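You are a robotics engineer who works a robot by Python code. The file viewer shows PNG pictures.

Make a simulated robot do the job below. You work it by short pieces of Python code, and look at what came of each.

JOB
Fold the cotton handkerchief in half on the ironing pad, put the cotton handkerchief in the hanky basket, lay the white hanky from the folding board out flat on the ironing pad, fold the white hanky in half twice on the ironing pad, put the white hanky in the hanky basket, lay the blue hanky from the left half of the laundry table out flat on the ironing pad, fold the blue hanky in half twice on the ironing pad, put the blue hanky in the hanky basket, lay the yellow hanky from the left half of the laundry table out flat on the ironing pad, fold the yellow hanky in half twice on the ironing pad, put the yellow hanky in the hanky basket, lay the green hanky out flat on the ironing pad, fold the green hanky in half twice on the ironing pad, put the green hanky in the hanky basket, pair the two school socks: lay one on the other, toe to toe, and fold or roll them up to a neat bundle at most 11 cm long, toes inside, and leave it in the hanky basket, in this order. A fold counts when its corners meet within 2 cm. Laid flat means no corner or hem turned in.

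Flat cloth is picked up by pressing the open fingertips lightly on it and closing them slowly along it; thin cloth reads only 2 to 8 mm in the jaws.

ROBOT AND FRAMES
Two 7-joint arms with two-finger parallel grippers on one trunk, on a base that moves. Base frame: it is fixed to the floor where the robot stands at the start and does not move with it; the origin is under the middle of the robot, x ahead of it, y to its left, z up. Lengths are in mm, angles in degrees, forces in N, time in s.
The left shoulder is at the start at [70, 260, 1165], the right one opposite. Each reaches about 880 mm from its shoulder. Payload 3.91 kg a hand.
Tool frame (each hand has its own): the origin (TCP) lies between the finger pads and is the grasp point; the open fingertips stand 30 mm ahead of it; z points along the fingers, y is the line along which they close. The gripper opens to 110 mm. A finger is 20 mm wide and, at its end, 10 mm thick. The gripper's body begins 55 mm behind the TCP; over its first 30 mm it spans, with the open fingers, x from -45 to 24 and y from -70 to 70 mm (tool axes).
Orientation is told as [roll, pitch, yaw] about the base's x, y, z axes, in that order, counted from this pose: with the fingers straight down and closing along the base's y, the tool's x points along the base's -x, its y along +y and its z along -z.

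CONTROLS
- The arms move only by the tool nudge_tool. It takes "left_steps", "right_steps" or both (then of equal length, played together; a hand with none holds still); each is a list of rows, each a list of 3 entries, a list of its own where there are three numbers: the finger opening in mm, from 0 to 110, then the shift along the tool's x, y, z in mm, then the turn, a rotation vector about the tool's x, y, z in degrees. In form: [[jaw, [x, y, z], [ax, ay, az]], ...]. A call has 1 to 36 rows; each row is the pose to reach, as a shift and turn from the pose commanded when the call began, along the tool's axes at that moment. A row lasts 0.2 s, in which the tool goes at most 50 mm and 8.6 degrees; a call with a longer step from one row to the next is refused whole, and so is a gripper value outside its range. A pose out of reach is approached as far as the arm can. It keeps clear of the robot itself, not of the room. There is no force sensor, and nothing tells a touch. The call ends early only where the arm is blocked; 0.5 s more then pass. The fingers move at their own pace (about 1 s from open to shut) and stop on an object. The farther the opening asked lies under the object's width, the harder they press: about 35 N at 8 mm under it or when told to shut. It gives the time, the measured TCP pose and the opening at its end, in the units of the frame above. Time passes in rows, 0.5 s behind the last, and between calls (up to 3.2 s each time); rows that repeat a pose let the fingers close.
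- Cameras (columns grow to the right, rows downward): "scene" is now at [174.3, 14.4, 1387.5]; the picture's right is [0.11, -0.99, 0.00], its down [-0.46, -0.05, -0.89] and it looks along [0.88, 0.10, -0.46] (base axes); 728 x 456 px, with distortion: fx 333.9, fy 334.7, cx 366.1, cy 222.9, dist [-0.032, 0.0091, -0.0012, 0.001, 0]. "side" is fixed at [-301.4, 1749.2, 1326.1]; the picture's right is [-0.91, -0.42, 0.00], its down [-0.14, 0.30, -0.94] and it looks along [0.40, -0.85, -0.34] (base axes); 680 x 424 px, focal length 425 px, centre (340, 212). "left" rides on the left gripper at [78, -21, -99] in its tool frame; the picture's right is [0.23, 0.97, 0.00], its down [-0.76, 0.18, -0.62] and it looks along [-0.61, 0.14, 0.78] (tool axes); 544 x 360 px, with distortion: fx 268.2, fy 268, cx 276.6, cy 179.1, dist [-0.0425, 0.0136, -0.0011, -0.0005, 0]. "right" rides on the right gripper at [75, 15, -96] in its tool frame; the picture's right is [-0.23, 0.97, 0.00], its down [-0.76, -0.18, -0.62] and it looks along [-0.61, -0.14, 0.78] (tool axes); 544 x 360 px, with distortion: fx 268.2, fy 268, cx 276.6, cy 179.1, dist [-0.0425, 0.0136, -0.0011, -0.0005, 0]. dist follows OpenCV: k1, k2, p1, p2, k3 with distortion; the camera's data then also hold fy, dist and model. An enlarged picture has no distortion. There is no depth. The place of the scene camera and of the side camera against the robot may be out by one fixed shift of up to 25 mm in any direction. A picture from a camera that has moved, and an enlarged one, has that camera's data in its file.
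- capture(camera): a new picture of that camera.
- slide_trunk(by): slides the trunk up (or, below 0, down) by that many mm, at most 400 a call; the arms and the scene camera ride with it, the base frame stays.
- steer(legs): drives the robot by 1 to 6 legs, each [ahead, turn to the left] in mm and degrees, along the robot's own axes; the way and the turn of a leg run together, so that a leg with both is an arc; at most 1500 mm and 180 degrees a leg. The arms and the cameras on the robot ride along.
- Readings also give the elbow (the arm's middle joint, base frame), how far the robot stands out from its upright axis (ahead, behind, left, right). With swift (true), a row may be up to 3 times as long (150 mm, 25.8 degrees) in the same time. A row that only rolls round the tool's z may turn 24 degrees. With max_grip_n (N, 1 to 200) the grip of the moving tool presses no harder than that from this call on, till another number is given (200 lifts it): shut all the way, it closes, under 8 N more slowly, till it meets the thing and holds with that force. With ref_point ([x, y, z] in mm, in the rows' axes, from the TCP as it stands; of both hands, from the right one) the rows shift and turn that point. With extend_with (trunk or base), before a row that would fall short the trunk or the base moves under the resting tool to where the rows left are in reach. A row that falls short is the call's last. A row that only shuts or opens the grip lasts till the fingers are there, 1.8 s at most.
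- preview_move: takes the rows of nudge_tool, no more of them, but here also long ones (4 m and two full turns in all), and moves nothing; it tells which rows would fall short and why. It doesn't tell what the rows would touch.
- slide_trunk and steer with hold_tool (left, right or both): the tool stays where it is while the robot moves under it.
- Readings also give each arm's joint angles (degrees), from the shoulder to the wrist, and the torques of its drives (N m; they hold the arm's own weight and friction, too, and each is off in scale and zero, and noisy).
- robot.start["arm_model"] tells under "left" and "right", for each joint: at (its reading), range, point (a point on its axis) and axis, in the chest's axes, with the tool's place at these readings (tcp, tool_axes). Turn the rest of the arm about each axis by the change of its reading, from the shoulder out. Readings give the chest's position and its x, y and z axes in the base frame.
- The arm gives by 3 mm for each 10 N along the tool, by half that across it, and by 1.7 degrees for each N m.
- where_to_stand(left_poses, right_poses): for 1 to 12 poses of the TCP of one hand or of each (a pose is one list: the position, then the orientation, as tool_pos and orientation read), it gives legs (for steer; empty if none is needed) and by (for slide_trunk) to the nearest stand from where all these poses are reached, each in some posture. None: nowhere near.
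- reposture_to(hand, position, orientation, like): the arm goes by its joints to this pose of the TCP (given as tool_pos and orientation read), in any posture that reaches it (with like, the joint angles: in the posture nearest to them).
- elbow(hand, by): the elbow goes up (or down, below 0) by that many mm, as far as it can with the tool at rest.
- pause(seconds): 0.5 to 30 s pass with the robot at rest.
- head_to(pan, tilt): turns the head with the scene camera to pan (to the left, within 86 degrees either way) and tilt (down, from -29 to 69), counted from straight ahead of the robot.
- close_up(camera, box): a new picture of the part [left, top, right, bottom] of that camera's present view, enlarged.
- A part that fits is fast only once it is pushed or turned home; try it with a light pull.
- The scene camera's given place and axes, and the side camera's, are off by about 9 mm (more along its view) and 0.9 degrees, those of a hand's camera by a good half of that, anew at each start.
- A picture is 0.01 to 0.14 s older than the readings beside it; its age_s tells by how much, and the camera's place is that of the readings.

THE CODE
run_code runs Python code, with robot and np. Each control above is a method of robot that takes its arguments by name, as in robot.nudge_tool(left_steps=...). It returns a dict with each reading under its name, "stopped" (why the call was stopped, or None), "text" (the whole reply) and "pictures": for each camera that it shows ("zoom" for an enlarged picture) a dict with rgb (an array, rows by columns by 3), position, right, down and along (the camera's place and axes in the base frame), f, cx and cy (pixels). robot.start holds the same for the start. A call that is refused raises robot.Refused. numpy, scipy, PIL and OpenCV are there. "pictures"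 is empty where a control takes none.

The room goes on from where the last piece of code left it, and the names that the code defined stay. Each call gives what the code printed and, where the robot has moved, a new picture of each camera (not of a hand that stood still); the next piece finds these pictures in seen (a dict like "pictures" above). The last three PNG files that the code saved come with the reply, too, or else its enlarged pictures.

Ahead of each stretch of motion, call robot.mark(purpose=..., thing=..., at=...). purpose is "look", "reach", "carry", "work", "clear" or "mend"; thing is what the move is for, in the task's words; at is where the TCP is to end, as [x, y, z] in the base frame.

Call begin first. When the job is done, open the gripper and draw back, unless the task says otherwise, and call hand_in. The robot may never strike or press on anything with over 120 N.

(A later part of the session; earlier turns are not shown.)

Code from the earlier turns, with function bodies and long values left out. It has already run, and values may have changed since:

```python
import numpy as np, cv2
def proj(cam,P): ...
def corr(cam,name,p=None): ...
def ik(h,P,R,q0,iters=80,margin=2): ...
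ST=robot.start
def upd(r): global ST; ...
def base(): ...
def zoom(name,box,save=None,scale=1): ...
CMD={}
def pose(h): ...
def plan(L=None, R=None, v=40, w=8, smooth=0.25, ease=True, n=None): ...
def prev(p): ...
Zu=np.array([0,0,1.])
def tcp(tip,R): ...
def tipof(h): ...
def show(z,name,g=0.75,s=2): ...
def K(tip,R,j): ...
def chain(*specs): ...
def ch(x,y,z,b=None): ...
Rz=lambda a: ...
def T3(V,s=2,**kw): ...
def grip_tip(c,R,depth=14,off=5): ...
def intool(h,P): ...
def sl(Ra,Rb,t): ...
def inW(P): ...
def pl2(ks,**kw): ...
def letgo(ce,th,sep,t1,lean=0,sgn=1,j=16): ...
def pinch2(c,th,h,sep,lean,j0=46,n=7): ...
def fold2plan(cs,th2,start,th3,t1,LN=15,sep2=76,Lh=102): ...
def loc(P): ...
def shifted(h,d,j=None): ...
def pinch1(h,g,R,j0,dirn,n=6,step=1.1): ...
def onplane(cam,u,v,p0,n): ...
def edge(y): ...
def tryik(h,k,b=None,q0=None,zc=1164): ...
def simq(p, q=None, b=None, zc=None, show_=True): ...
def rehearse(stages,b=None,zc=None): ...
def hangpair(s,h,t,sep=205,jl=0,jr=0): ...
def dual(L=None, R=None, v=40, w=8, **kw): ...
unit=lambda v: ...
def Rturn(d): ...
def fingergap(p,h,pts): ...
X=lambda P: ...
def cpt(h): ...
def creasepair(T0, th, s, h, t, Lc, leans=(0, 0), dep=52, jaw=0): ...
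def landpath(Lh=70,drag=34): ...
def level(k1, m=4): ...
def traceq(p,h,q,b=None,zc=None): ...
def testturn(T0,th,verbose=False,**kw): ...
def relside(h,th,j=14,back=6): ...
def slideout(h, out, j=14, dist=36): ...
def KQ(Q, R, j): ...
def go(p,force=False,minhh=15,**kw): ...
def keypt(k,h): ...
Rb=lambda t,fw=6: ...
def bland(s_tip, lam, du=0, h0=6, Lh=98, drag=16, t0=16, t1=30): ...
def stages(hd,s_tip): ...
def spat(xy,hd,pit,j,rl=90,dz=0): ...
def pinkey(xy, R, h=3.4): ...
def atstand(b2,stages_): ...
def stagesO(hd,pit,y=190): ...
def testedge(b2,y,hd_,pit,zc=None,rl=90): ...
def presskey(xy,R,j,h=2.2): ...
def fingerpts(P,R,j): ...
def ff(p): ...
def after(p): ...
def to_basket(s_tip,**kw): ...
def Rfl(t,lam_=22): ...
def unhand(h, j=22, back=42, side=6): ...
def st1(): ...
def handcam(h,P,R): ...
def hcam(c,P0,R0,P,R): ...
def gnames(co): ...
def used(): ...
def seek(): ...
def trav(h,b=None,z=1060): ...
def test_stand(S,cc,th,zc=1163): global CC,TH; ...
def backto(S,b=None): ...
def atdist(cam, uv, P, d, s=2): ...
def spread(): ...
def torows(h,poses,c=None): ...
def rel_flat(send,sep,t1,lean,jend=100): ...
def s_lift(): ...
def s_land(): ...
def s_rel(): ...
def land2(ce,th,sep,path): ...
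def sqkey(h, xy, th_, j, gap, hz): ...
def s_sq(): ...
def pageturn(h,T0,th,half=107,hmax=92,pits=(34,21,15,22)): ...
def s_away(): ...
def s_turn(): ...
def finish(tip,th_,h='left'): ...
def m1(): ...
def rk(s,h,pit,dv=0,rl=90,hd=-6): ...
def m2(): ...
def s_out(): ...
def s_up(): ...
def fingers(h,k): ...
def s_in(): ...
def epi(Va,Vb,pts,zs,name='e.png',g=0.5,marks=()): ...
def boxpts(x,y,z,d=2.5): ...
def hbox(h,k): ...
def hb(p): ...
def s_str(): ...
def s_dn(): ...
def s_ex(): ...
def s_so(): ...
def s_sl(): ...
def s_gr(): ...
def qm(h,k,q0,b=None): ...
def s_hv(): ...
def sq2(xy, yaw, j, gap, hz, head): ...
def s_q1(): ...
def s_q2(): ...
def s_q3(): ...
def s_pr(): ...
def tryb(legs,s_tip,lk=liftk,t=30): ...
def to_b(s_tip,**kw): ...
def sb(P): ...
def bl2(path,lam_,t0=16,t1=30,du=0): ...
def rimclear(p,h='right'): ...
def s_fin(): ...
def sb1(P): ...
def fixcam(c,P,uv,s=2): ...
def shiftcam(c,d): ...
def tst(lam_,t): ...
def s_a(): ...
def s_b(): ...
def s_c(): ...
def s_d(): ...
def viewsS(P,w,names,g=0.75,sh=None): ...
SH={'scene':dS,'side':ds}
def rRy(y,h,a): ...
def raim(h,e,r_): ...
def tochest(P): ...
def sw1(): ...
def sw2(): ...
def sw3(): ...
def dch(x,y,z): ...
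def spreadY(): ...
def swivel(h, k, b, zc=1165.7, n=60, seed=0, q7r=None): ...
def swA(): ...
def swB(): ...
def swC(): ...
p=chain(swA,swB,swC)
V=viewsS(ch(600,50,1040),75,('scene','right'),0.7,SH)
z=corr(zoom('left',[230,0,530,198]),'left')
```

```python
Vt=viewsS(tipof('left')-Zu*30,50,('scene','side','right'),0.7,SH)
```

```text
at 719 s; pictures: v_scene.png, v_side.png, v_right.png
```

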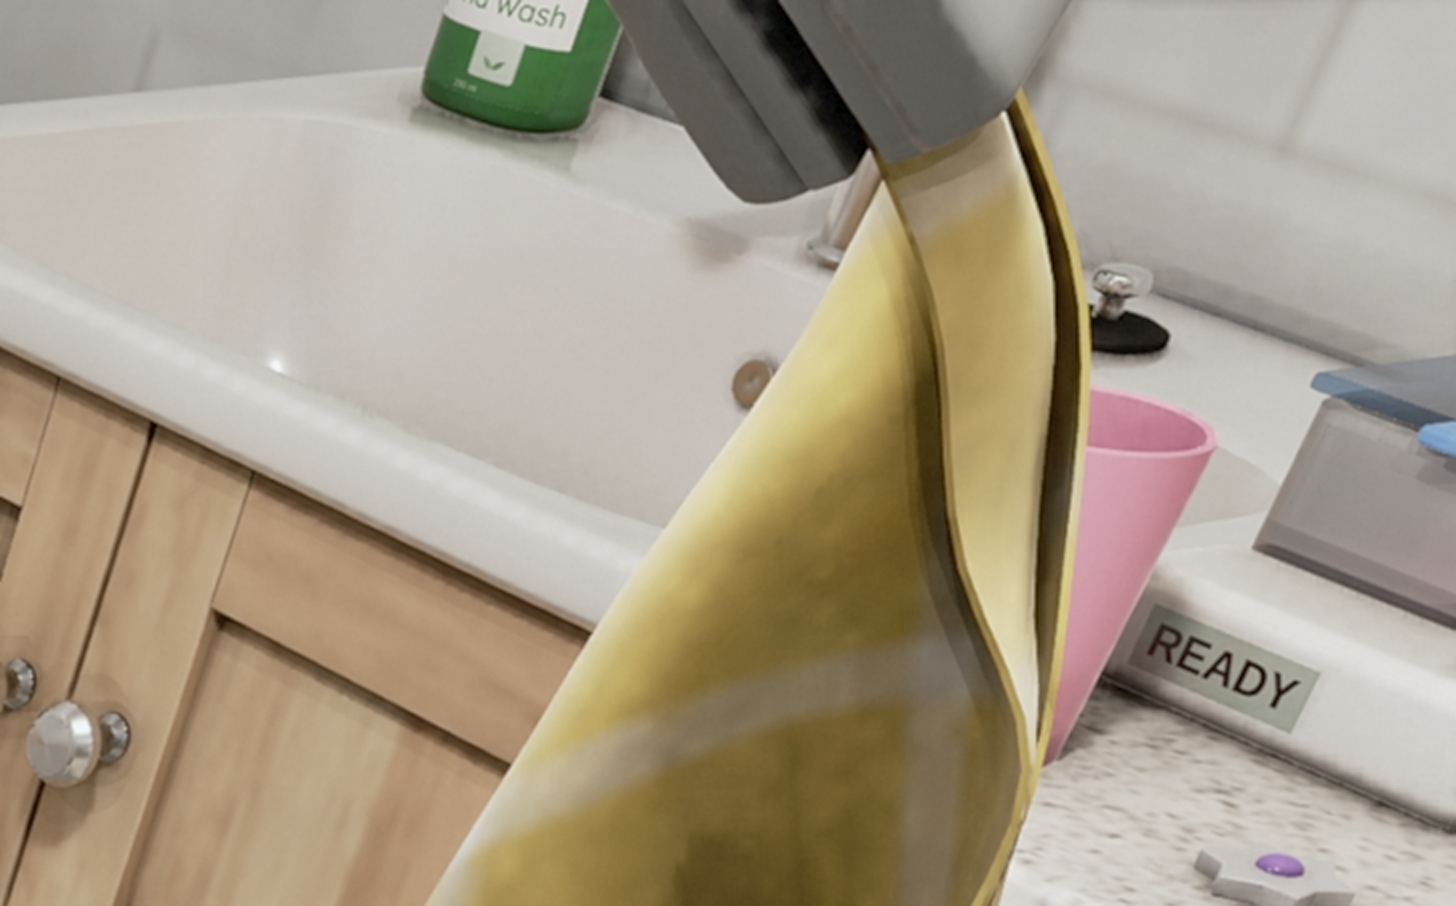

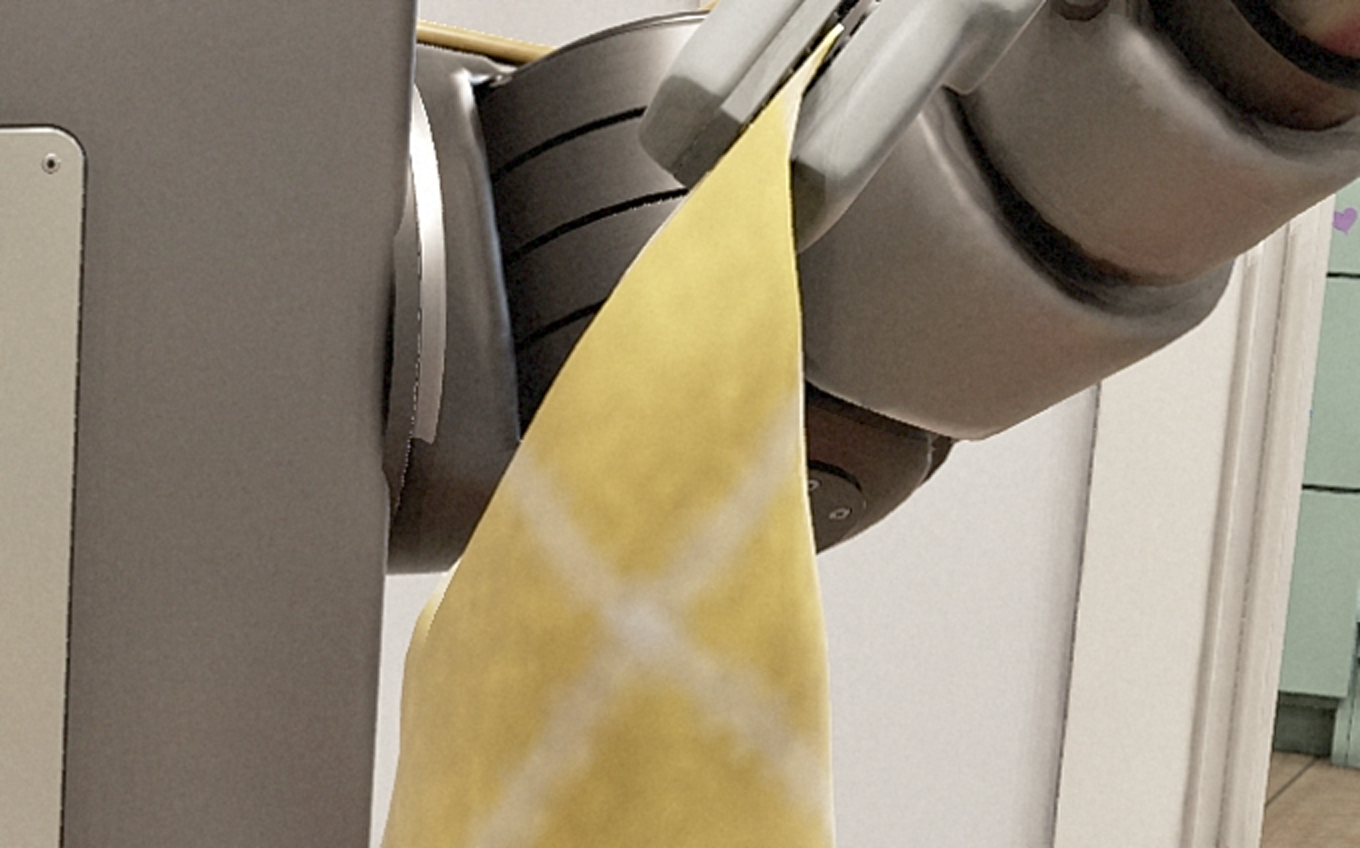

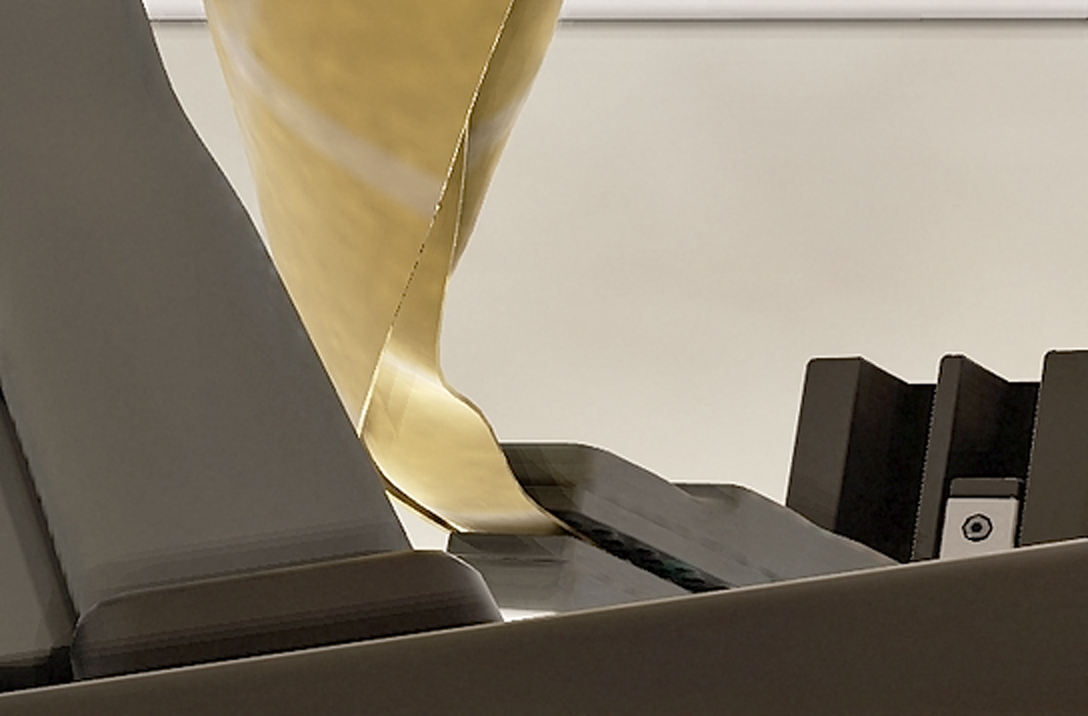

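```python
print('E',[ (tochest(q),e) for q,e in [T3(V,scene=(815,462),right=(733,286))]])
print('C?',[ (tochest(q),e) for uv in[(1028,450),(885,462),(950,466)] for q,e in [T3(V,scene=uv,right=(522,130))]])
print('hem stripe',[ (tochest(q),e) for q,e in [T3(V,scene=(905,320),right=(645,410))]],'cross',[ (tochest(q),e) for q,e in [T3(V,scene=(992,320),right=(492,372))]],'bstripe',[ (tochest(q),e) for q,e in [T3(V,scene=(915,430),right=(548,246))]])
def hang(R):
    g=R.T@(-Zu);return round(np.degrees(np.arctan2(-g[0],g[2]))-45),round(np.degrees(np.arcsin(g[1])))
print('now',hang(CMD['left'][1]),'good right pose',hang(rRy(298,65,40)))
q0=np.array(ST['left_joint angles'],float)
for tp_ in[(560,0,1230),(520,-40,1220),(600,40,1200),(520,60,1200)]:
    for ps in(-10,-25,-40):
        s=''
        for rel,an in((-127,40),(-150,30),(-120,25),(-180,15)):
            R_=rRy(ps,ps+rel,an);p=plan(L=[K(ch(*tp_),R_,0)],v=30)
            A=Rz(base()[2]);c=np.array([*base()[:2],1165.6]);qq=q0.copy();em=0
            for P,R,_ in p['left']: qq,e=ik('left',A.T@(P-c),A.T@R,qq,margin=1);em=max(em,e)
            s+=f' | {hang(R_)} e{em:.0f} q567 {qq[4:].round(0).astype(int).tolist()}'
        print(tp_,ps,s)
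```

```text
E [(array([ 562.,   41., 1071.]), [1.4, 1.4])]
C? [(array([ 592.,   21., 1052.]), [11.6, 11.6]), (array([ 595.,   33., 1048.]), [4.2, 4.2]), (array([ 593.,   27., 1050.]), [7.2, 7.2])]
hem stripe [(array([ 571.,   38., 1091.]), [1.6, 1.6])] cross [(array([ 592.,   27., 1082.]), [1.1, 1.1])] bstripe [(array([ 586.,   31., 1063.]), [2.3, 2.3])]
now (-80, 34) good right pose (-18, -31)
(560, 0, 1230) -10  | (-18, 31) e0 q567 [-44, 113, 159] | (-18, 14) e26 q567 [-32, 107, 171] | (-32, 21) e0 q567 [-55, 101, 149] | (-30, 0) e40 q567 [-35, 90, 171]
(560, 0, 1230) -25  | (-18, 31) e18 q567 [-30, 114, 159] | (-18, 14) e36 q567 [-18, 111, 171] | (-32, 21) e0 q567 [-25, 103, 163] | (-30, 0) e49 q567 [-47, 91, 146]
(560, 0, 1230) -40  | (-18, 31) e34 q567 [-15, 114, 160] | (-18, 14) e43 q567 [-3, 114, 171] | (-32, 21) e2 q567 [-2, 110, 171] | (-30, 0) e55 q567 [-53, 89, 126]
(520, -40, 1220) -10  | (-18, 31) e0 q567 [-57, 101, 155] | (-18, 14) e6 q567 [-36, 110, 171] | (-32, 21) e0 q567 [-66, 89, 149] | (-30, 0) e22 q567 [-42, 95, 168]
(520, -40, 1220) -25  | (-18, 31) e0 q567 [-37, 114, 157] | (-18, 14) e15 q567 [-22, 112, 171] | (-32, 21) e0 q567 [-53, 102, 141] | (-30, 0) e27 q567 [-38, 93, 157]
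(520, -40, 1220) -40  | (-18, 31) e23 q567 [-29, 114, 149] | (-18, 14) e22 q567 [-7, 114, 171] | (-32, 21) e0 q567 [-32, 106, 145] | (-30, 0) e32 q567 [-35, 91, 145]
(600, 40, 1200) -10  | (-18, 31) e0 q567 [-28, 114, 170] | (-18, 14) e41 q567 [-29, 102, 171] | (-32, 21) e0 q567 [-30, 95, 169] | (-30, 0) e56 q567 [-55, 88, 150]
(600, 40, 1200) -25  | (-18, 31) e20 q567 [-14, 114, 171] | (-18, 14) e54 q567 [-13, 109, 171] | (-32, 21) e15 q567 [-12, 99, 171] | (-30, 0) e65 q567 [-53, 87, 138]
(600, 40, 1200) -40  | (-18, 31) e39 q567 [-1, 114, 171] | (-18, 14) e61 q567 [2, 114, 171] | (-32, 21) e20 q567 [4, 114, 171] | (-30, 0) e65 q567 [-64, 83, 113]
(520, 60, 1200) -10  | (-18, 31) e0 q567 [-64, 97, 142] | (-18, 14) e6 q567 [-31, 99, 171] | (-32, 21) e0 q567 [-76, 77, 139] | (-30, 0) e17 q567 [-48, 86, 157]
(520, 60, 1200) -25  | (-18, 31) e0 q567 [-41, 107, 145] | (-18, 14) e24 q567 [-17, 100, 171] | (-32, 21) e0 q567 [-64, 93, 125] | (-30, 0) e21 q567 [-68, 86, 124]
(520, 60, 1200) -40  | (-18, 31) e0 q567 [-10, 112, 162] | (-18, 14) e39 q567 [-2, 108, 171] | (-32, 21) e5 q567 [-32, 94, 140] | (-30, 0) e23 q567 [-59, 83, 119]
at 719 s; pictures: none, as the robot has not moved
```

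```python
dH=dch(70,-110,0);Eq=ch(562,41,1071)+dH
Rr=raim(-22,-18,180);tg_=grip_tip(Eq,Rr,17,6)
RL_=CMD['left'][1]
def s1(): return dual(L=[K(tipof('left')+dch(48,-40,0),RL_,0),K(tipof('left')+dH,RL_,0)],R=[K(ch(548,-72,1088),raim(6,-12,180),32),K(tg_-Rr[:,2]*72,Rr,32)],v=16,w=6)
rehearse([('pre',s1),('in',lambda:plan(R=[K(tg_,Rr,32)]))])
p=s1();print(min(hb(p)));prev(p)
```

```text
pre 11 rows, hh 125
left {'wall': 999, 'back': 999, 'shelf': 999, 'top': 891, 'err': 0} end q [ 124.    8. -100.   57.  -50.   37.  148.] elbow [-236.  873. 1375.]
right {'wall': 999, 'back': 837, 'shelf': 665, 'top': 335, 'err': 50} end q [  70.   13.  -70.  117.   -7. -115.   84.] elbow [ 249. 1224. 1045.]
   left margin [43, 31, 47, 55, 30, 78, 20] err 0.3
   right margin [87, 27, 41, 5, 39, 0, 88] err 50.2
in 3 rows, hh 126
right {'wall': 999, 'back': 943, 'shelf': 770, 'top': 430, 'err': 36} end q [  73.   11.  -76.  106.   -0. -115.   82.] elbow [ 237. 1225. 1065.]
   right margin [97, 34, 71, 30, 77, 0, 87] err 36.3
nearest at end [-129. 1143. 1282.] [-111. 1108. 1174.]
115
11 rows; right hand would fall short: row 7, 8, 9, 10, 11 (row 7: joint 6 at its end (1 is at the shoulder); short by 4.0 mm and 2.0 degrees; the last pose is in reach with the trunk moved by -250.0 mm; with extend_with the robot looks for a place from which the rows are in reach)
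at 719 s; pictures: scene, side
```

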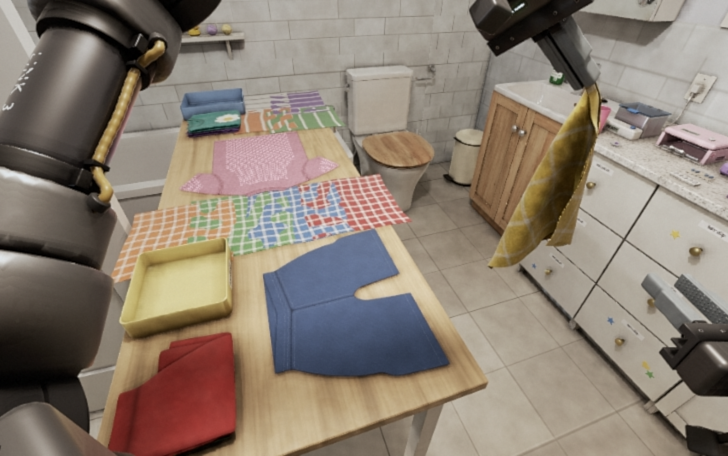

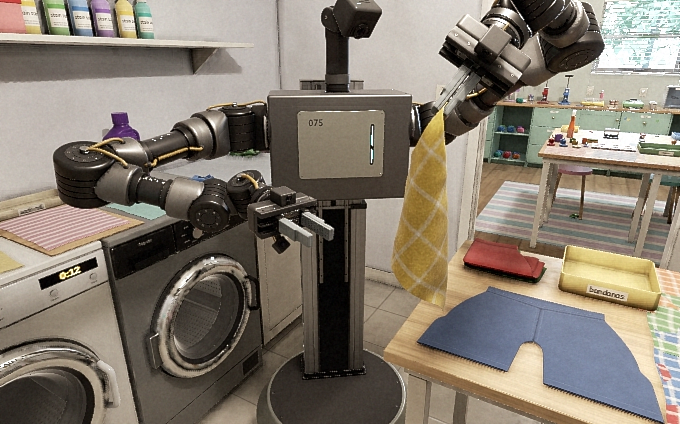

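```python
tL=tipof('left');E0=ch(562,41,1071)
for d_,dps,H_ in[((110,-130,0),12,-7),((120,-110,-10),14,-5),((95,-160,-10),12,-7),((115,-150,-20),15,-8)]:
    dH=dch(*d_);RL2=Rz(dps)@RL_;Eq=tL+dH+Rz(dps)@(E0-tL)
    Rr=raim(H_,-16,180);tg_=grip_tip(Eq,Rr,17,6)
    def s1(): return dual(L=[K(tL+dH*np.array([.5,.5,.5])+dch(12,10,0),sl(RL_,RL2,.5),0),K(tL+dH,RL2,0)],R=[K(ch(575,-90,1080),raim(14,-10,180),32),K(tg_-Rr[:,2]*60,Rr,32)],v=16,w=6)
    print('==',d_,dps,H_,tochest(Eq));rehearse([('pre',s1),('in',lambda:plan(R=[K(tg_,Rr,32)]))])
```

```text
== (110, -130, 0) 12 -7 [ 679.  -98. 1071.]
pre 12 rows, hh 133
left {'wall': 999, 'back': 999, 'shelf': 999, 'top': 872, 'err': 0} end q [ 124.    0. -103.   46.  -51.   32.  155.] elbow [-192.  902. 1372.]
right {'wall': 999, 'back': 831, 'shelf': 658, 'top': 313, 'err': 0} end q [  56.   10.  -43.  118.  -39. -106.   84.] elbow [ 258. 1191.  972.]
   left margin [43, 23, 44, 44, 30, 83, 17] err 0.5
   right margin [86, 33, 40, 8, 42, 9, 88] err 0.4
in 3 rows, hh 134
right {'wall': 999, 'back': 928, 'shelf': 761, 'top': 405, 'err': 0} end q [ 63.  15. -51. 107. -42. -95.  97.] elbow [ 275. 1222. 1015.]
   right margin [107, 35, 96, 30, 42, 13, 75] err 0.0
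== (120, -110, -10) 14 -5 [ 690.  -80. 1061.]
pre 12 rows, hh 133
left {'wall': 999, 'back': 999, 'shelf': 999, 'top': 877, 'err': 0} end q [ 123.    2. -103.   48.  -51.   30.  155.] elbow [-208.  897. 1367.]
right {'wall': 999, 'back': 832, 'shelf': 659, 'top': 315, 'err': 0} end q [  63.   15.  -58.  115.  -21. -101.   81.] elbow [ 276. 1220. 1010.]
   left margin [43, 25, 44, 46, 30, 84, 17] err 0.5
   right margin [86, 38, 40, 8, 40, 14, 91] err 0.4
in 2 rows, hh 135
right {'wall': 999, 'back': 926, 'shelf': 755, 'top': 409, 'err': 0} end q [ 68.  17. -64. 104. -22. -90.  88.] elbow [ 281. 1234. 1038.]
   right margin [102, 40, 83, 34, 62, 19, 84] err 0.0
== (95, -160, -10) 12 -7 [ 664. -128. 1061.]
pre 13 rows, hh 133
left {'wall': 999, 'back': 999, 'shelf': 999, 'top': 869, 'err': 0} end q [ 124.   -1. -101.   50.  -51.   28.  158.] elbow [-186.  907. 1370.]
right {'wall': 999, 'back': 830, 'shelf': 657, 'top': 317, 'err': 0} end q [  51.   13.  -39.  124.  -39. -106.   81.] elbow [ 284. 1187.  950.]
   left margin [43, 22, 46, 48, 30, 84, 14] err 0.5
   right margin [86, 36, 40, 8, 42, 9, 91] err 0.5
in 3 rows, hh 134
right {'wall': 999, 'back': 914, 'shelf': 752, 'top': 388, 'err': 0} end q [ 59.  18. -47. 112. -43. -95.  95.] elbow [ 303. 1220.  993.]
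   right margin [111, 38, 100, 24, 41, 13, 77] err 0.0
== (115, -150, -20) 15 -8 [ 686. -120. 1051.]
pre 14 rows, hh 130
left {'wall': 999, 'back': 999, 'shelf': 999, 'top': 866, 'err': 0} end q [ 122.   -2. -102.   47.  -51.   27.  158.] elbow [-183.  913. 1362.]
right {'wall': 999, 'back': 830, 'shelf': 657, 'top': 313, 'err': 0} end q [  54.   13.  -42.  118.  -45. -104.   90.] elbow [ 278. 1194.  965.]
   left margin [44, 21, 45, 45, 30, 84, 14] err 0.5
   right margin [86, 36, 40, 8, 39, 11, 82] err 0.4
in 3 rows, hh 132
right {'wall': 999, 'back': 919, 'shelf': 752, 'top': 396, 'err': 0} end q [ 64.  18. -54. 106. -48. -92. 106.] elbow [ 294. 1231. 1022.]
   right margin [106, 38, 93, 30, 36, 15, 66] err 0.1
at 719 s; pictures: none, as the robot has not moved
```

```python
dH=dch(115,-120,0);dps=14;RL2=Rz(dps)@RL_;Eq=tL+dH+Rz(dps)@(E0-tL)
Rr=raim(-6,-16,180);tg_=grip_tip(Eq,Rr,17,6)
p=dual(L=[K(tL+dH*.5+dch(12,10,0),sl(RL_,RL2,.5),0),K(tL+dH,RL2,0)],R=[K(ch(580,-90,1080),raim(14,-10,180),32),K(tg_-Rr[:,2]*62,Rr,32)],v=14,w=6)
robot.mark(purpose='reach',thing='yellow hanky: the next corner',at=[float(x) for x in tcp(tg_,Rr).round(0)])
go(p)
upd(robot.pause(seconds=1.5))
V=viewsS(Eq+Zu*5,55,('scene','side','right'),0.7,SH)
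```

```text
left {'wall': 999, 'back': 999, 'shelf': 999, 'top': 874, 'err': 0} end q [ 124.    1. -103.   47.  -52.   31.  156.] elbow [-196.  899. 1373.]
right {'wall': 999, 'back': 830, 'shelf': 657, 'top': 319, 'err': 0} end q [  61.   14.  -53.  117.  -24. -104.   80.] elbow [ 272. 1213.  999.]
14 rows; every row is in reach
left [-142.3 1317.2 1281.2] [-38.8, -28.7, 130.4] gap 1.8 err [-1.3  0.9 -1.3] 0.2 q [124, 1, -103, 46, -52, 31, 155] tq [26.15, 3.58, 5.29, -3.4] elb [-196.0, 901.0, 1372.0]
right [ -49.9 1262.7 1096. ] [-0.3, -74.0, 116.4] gap 31.7 err [-1.6  1.2 -1.4] 0.1 q [60, 13, -51, 117, -27, -104, 81] tq [20.75, -1.3, 5.99, 2.45] elb [269.0, 1210.0, 996.0]
t 723.8 chest [208.1, 696.1, 1166.2]
at 727 s; pictures: scene, right, left, side, v_scene.png, v_side.png, v_right.png
```

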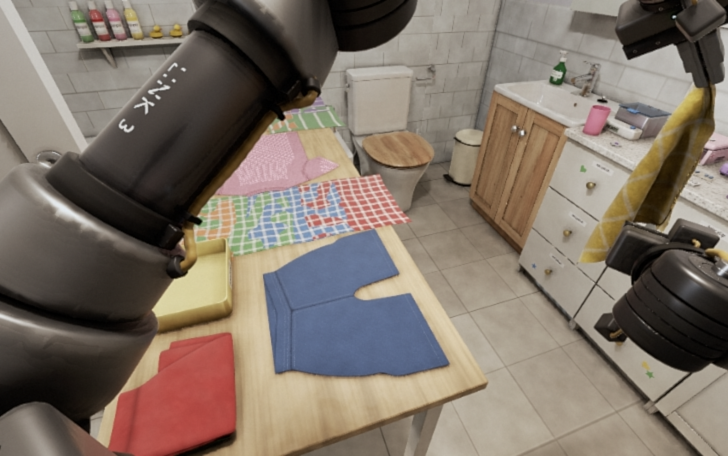

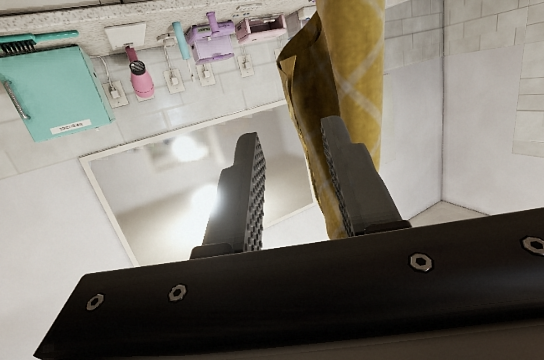

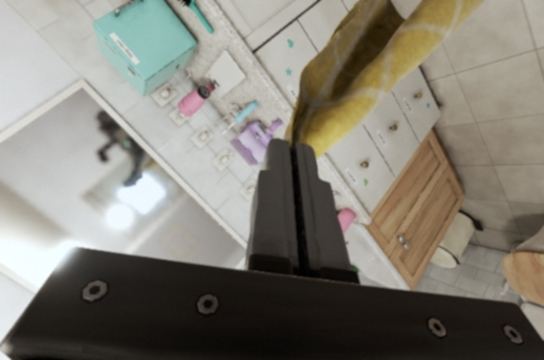

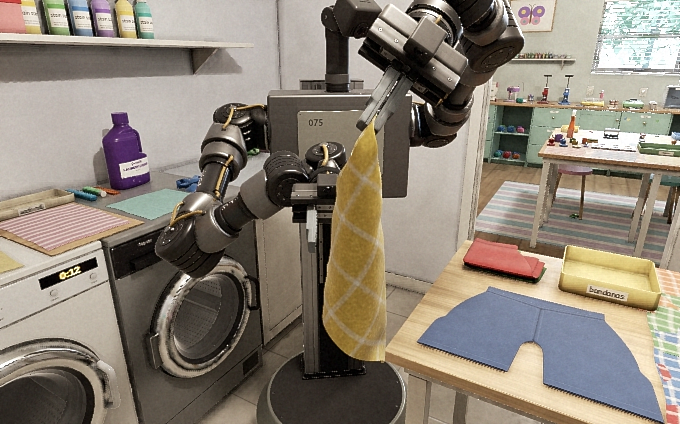

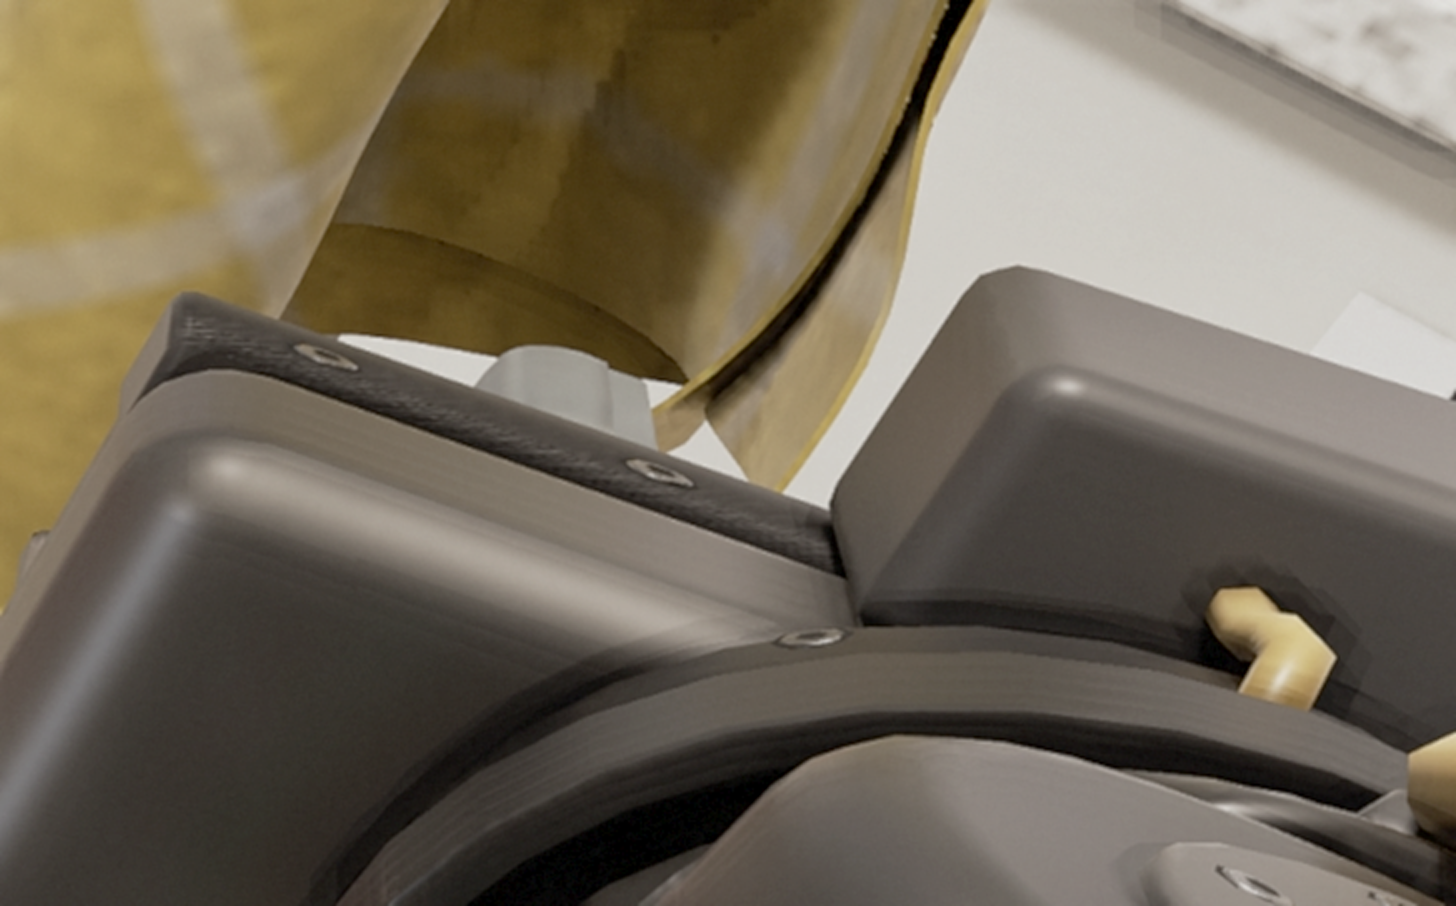

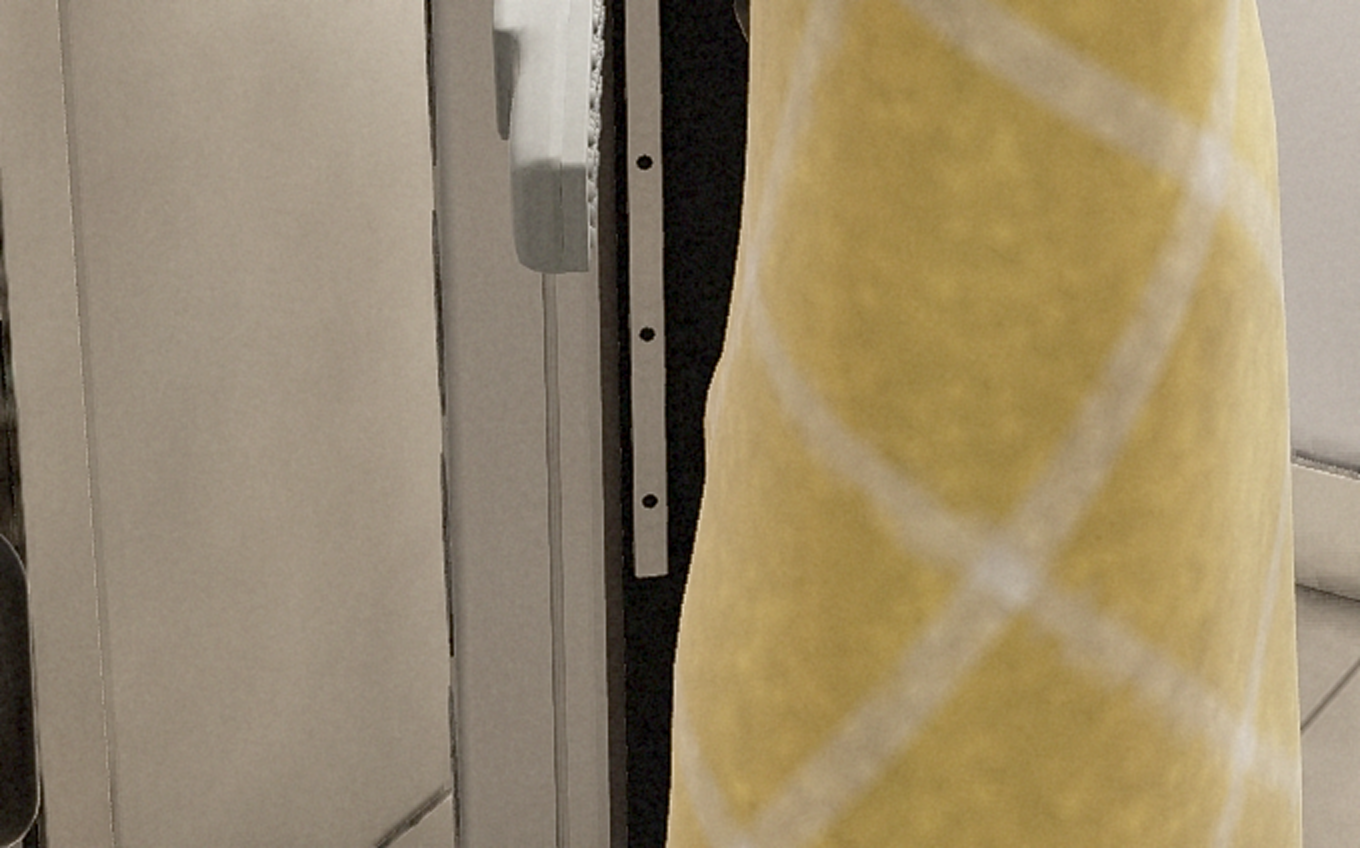

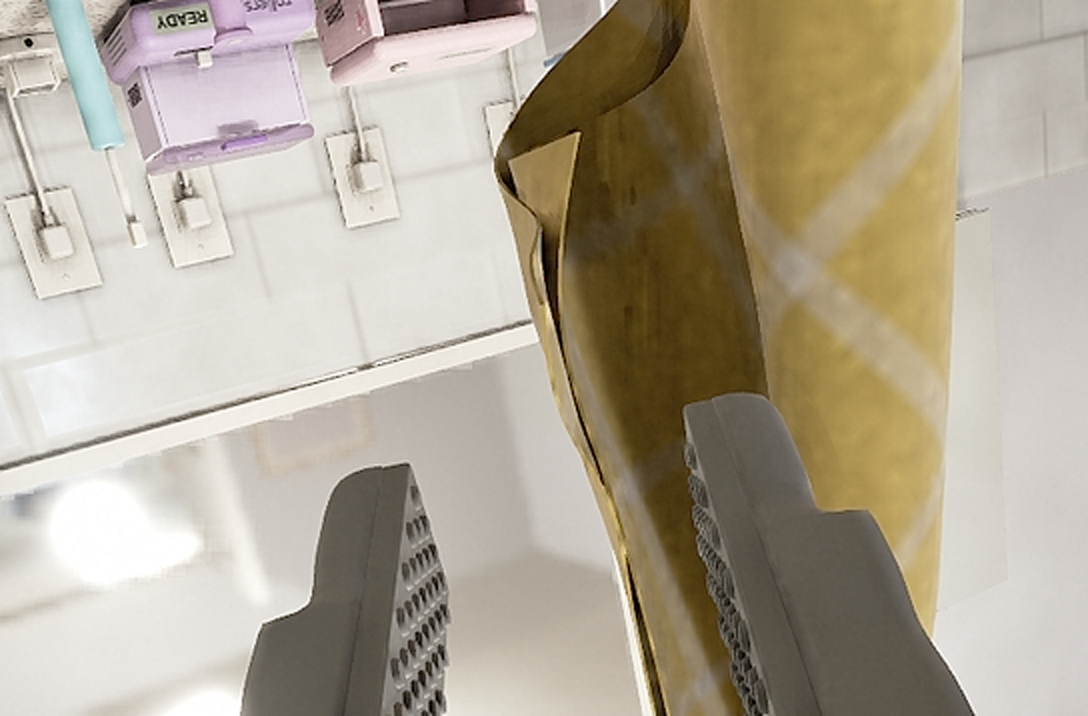

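```python
print('pred',intool('right',Eq),(proj(V['right'],np.array([Eq]))*2).round(0),(proj(V['scene'],np.array([Eq]))*2).round(0))
for nm,a,b in[('E',(768,512),(541,232)),('C',(630,465),(580,132)),('hem',(892,300),(540,320))]:
    q,e=T3(V,scene=a,right=b);print(nm,tochest(q),e,intool('right',q))
z=corr(zoom('right',[265,40,355,140]),'right');show(z,'z.png',0.6,2)
Pn,Rn=pose('right')
for d in (0,20,40,62):
    tp=np.array([Pn+Rn@np.array([sx*10,sy*16,30.+d]) for sx in(-1,1) for sy in(-1,1)]);print(d,{k:(proj(V[k],tp)*2).round(0).tolist() for k in ('right','scene')})
```

```text
pred [ 5.2 -0.6 72.9] [[538. 330.]] [[706. 506.]]
E [ 707.  -95. 1060.] [5.3, 5.3] [10.1 -3.1 97.2]
C [ 731.  -89. 1046.] [6.2, 6.2] [ 16.5   5.5 122.9]
hem [ 727.  -99. 1075.] [4.0, 4.0] [-10.2  -5.7 113. ]
0 {'right': [[456.0, 596.0], [701.0, 550.0], [415.0, 462.0], [682.0, 407.0]], 'scene': [[1054.0, 554.0], [598.0, 398.0], [916.0, 755.0], [474.0, 595.0]]}
20 {'right': [[459.0, 516.0], [681.0, 472.0], [423.0, 390.0], [662.0, 338.0]], 'scene': [[1031.0, 495.0], [591.0, 347.0], [898.0, 691.0], [471.0, 538.0]]}
40 {'right': [[461.0, 450.0], [664.0, 408.0], [429.0, 330.0], [645.0, 282.0]], 'scene': [[1010.0, 440.0], [585.0, 298.0], [881.0, 630.0], [469.0, 484.0]]}
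62 {'right': [[464.0, 389.0], [648.0, 349.0], [434.0, 276.0], [630.0, 232.0]], 'scene': [[988.0, 384.0], [578.0, 249.0], [864.0, 568.0], [466.0, 430.0]]}
at 727 s; pictures: z.png
```

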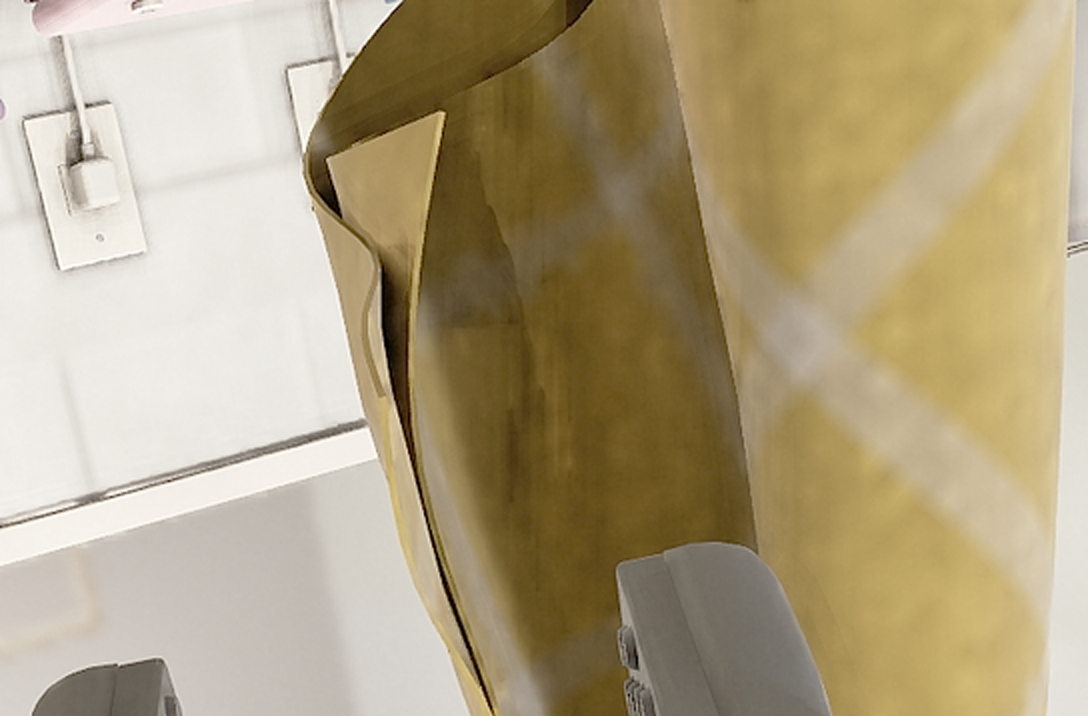

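```python
V['z']=z
q,e=T3(V,scene=(768,512),z=(383,398));print(tochest(q),e,intool('right',q))
print(T3(V,scene=(630,465),z=(443,112)),intool('right',T3(V,scene=(630,465),z=(443,112))[0]))
P_,Rr=CMD['right'];Pg=P_+Rn@np.array([0,-1.5,58.])
go(plan(R=[(Pg,Rr,26)],v=14))
V=viewsS(tipof('right'),40,('scene','right'),0.7,SH)
Pn,Rn=pose('right')
print({k:(proj(V[k],np.array([q,Eq]))*2).round(0).tolist() for k in V},intool('right',q))
```

```text
[ 691.  -92. 1069.] [3.1, 3.1] [ 5.7 -2.4 79.3]
(array([-104.3, 1362.7, 1046.3]), [6.1, 6.1]) [ 16.5   5.3 123. ]
right {'wall': 999, 'back': 925, 'shelf': 757, 'top': 406, 'err': 0} end q [ 65.  17. -57. 107. -29. -93.  89.] elbow [ 281. 1229. 1026.]
6 rows; every row is in reach
left [-142.3 1317.3 1281.3] [-38.8, -28.7, 130.4] gap 1.8 err [-1.3  1.  -1.2] 0.2 q [124, 1, -103, 46, -52, 31, 155] tq [25.54, 3.16, 5.74, -2.96] elb [-196.0, 901.0, 1372.0]
right [ -72.7 1313.4 1080.5] [-0.4, -74.0, 116.4] gap 25.7 err [-1.2  1.1 -1. ] 0.1 q [66, 17, -58, 106, -28, -93, 89] tq [21.52, -1.42, 7.36, 2.66] elb [281.0, 1229.0, 1028.0]
t 729.0 chest [208.2, 696.2, 1166.2]
{'scene': [[692.0, 576.0], [666.0, 582.0]], 'right': [[532.0, 346.0], [554.0, 379.0]]} [ 6.  -1.  21.6]
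at 729 s; pictures: scene, right, side, v_scene.png, v_right.png
```

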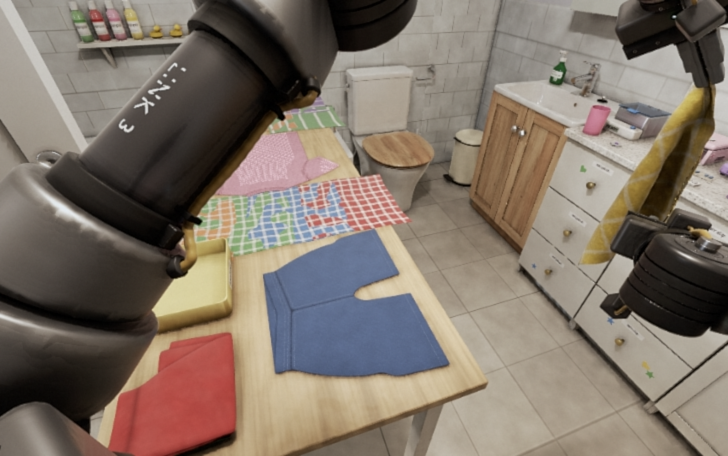

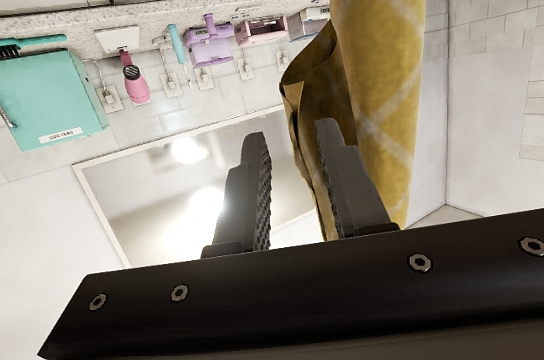

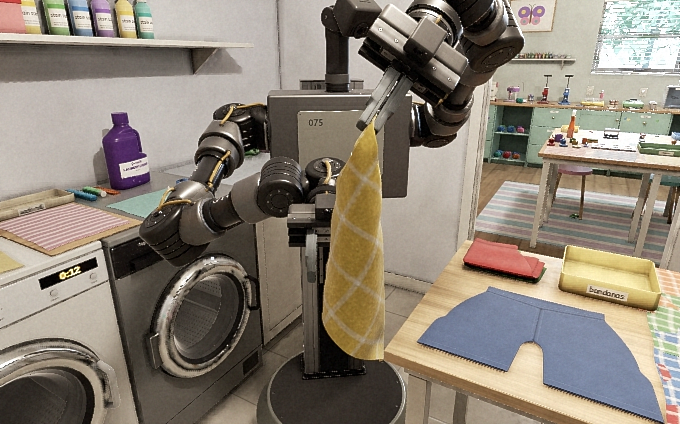

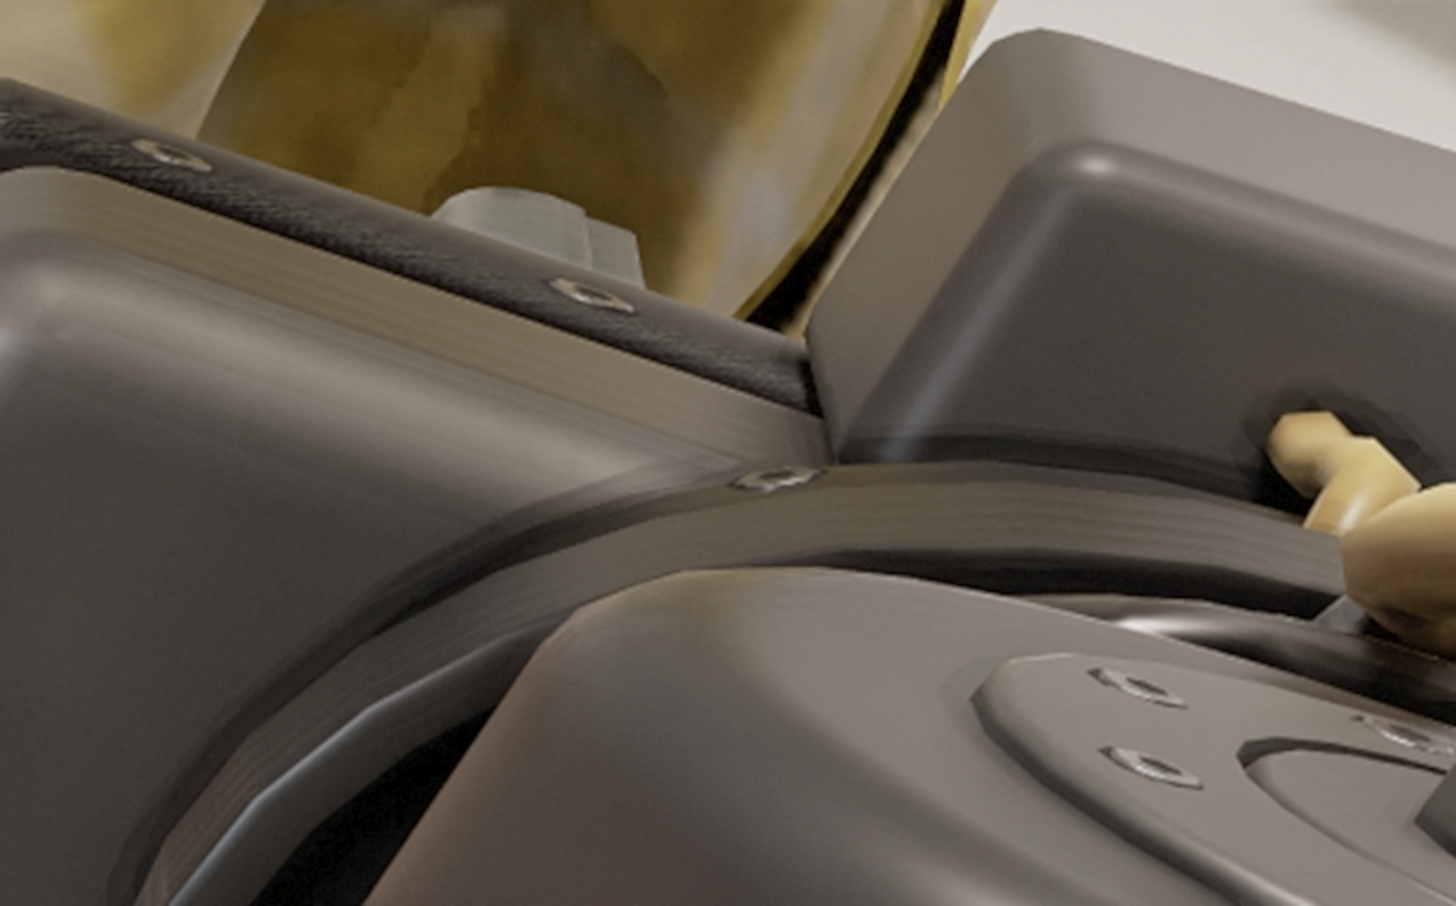

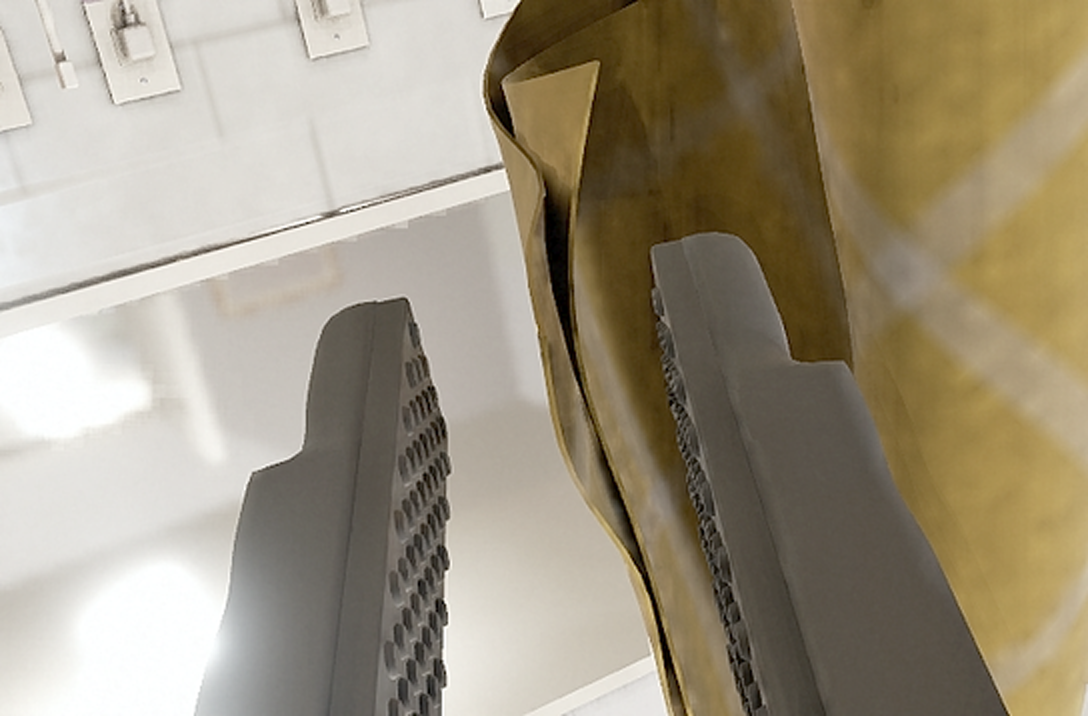

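```python
V['z']=z
q2,e=T3(V,right=(538,338),z=(383,398));print(e,intool('right',q2))
qc,e=T3(V,right=(598,62),z=(443,112));print('C',e,intool('right',qc))
qc2,e=T3(V,right=(571,215),z=(412,290));print('C hem',e,intool('right',qc2))
```

```text
[1.1, 1.1] [ 7.2  1.  20.7]
C [0.5, 0.5] [19.3 12.2 62.7]
C hem [0.5, 0.5] [ 6.5  5.7 49.2]
at 729 s; pictures: none, as the robot has not moved
```

```python
P_,Rr=CMD['right'];Pg=P_+Rn@np.array([0.5,0,7.5])
go({'right':[(P_+Rn@np.array([0,0,4.]),Rr,22),(Pg,Rr,18),(Pg,Rr,0)]})
V=viewsS(tipof('right'),40,('right',),0.7,SH)
```

```text
right {'wall': 999, 'back': 925, 'shelf': 755, 'top': 410, 'err': 0} end q [ 66.  17. -59. 105. -28. -92.  90.] elbow [ 283. 1231. 1032.]
3 rows; every row is in reach
left [-142.2 1317.3 1281.3] [-38.8, -28.7, 130.4] gap 1.8 err [-1.2  1.  -1.2] 0.2 q [124, 1, -103, 46, -52, 31, 155] tq [26.02, 3.77, 4.66, -3.08] elb [-196.0, 901.0, 1372.0]
right [ -76.  1320.1 1077.6] [-0.3, -74.0, 116.3] gap 1.7 err [-1.4  1.5 -1.3] 0.1 q [66, 17, -59, 105, -28, -91, 90] tq [22.5, -0.53, 7.27, 2.21] elb [282.0, 1232.0, 1033.0]
t 731.1 chest [208.3, 696.2, 1166.2]
at 731 s; pictures: scene, right, side, v_right.png
```

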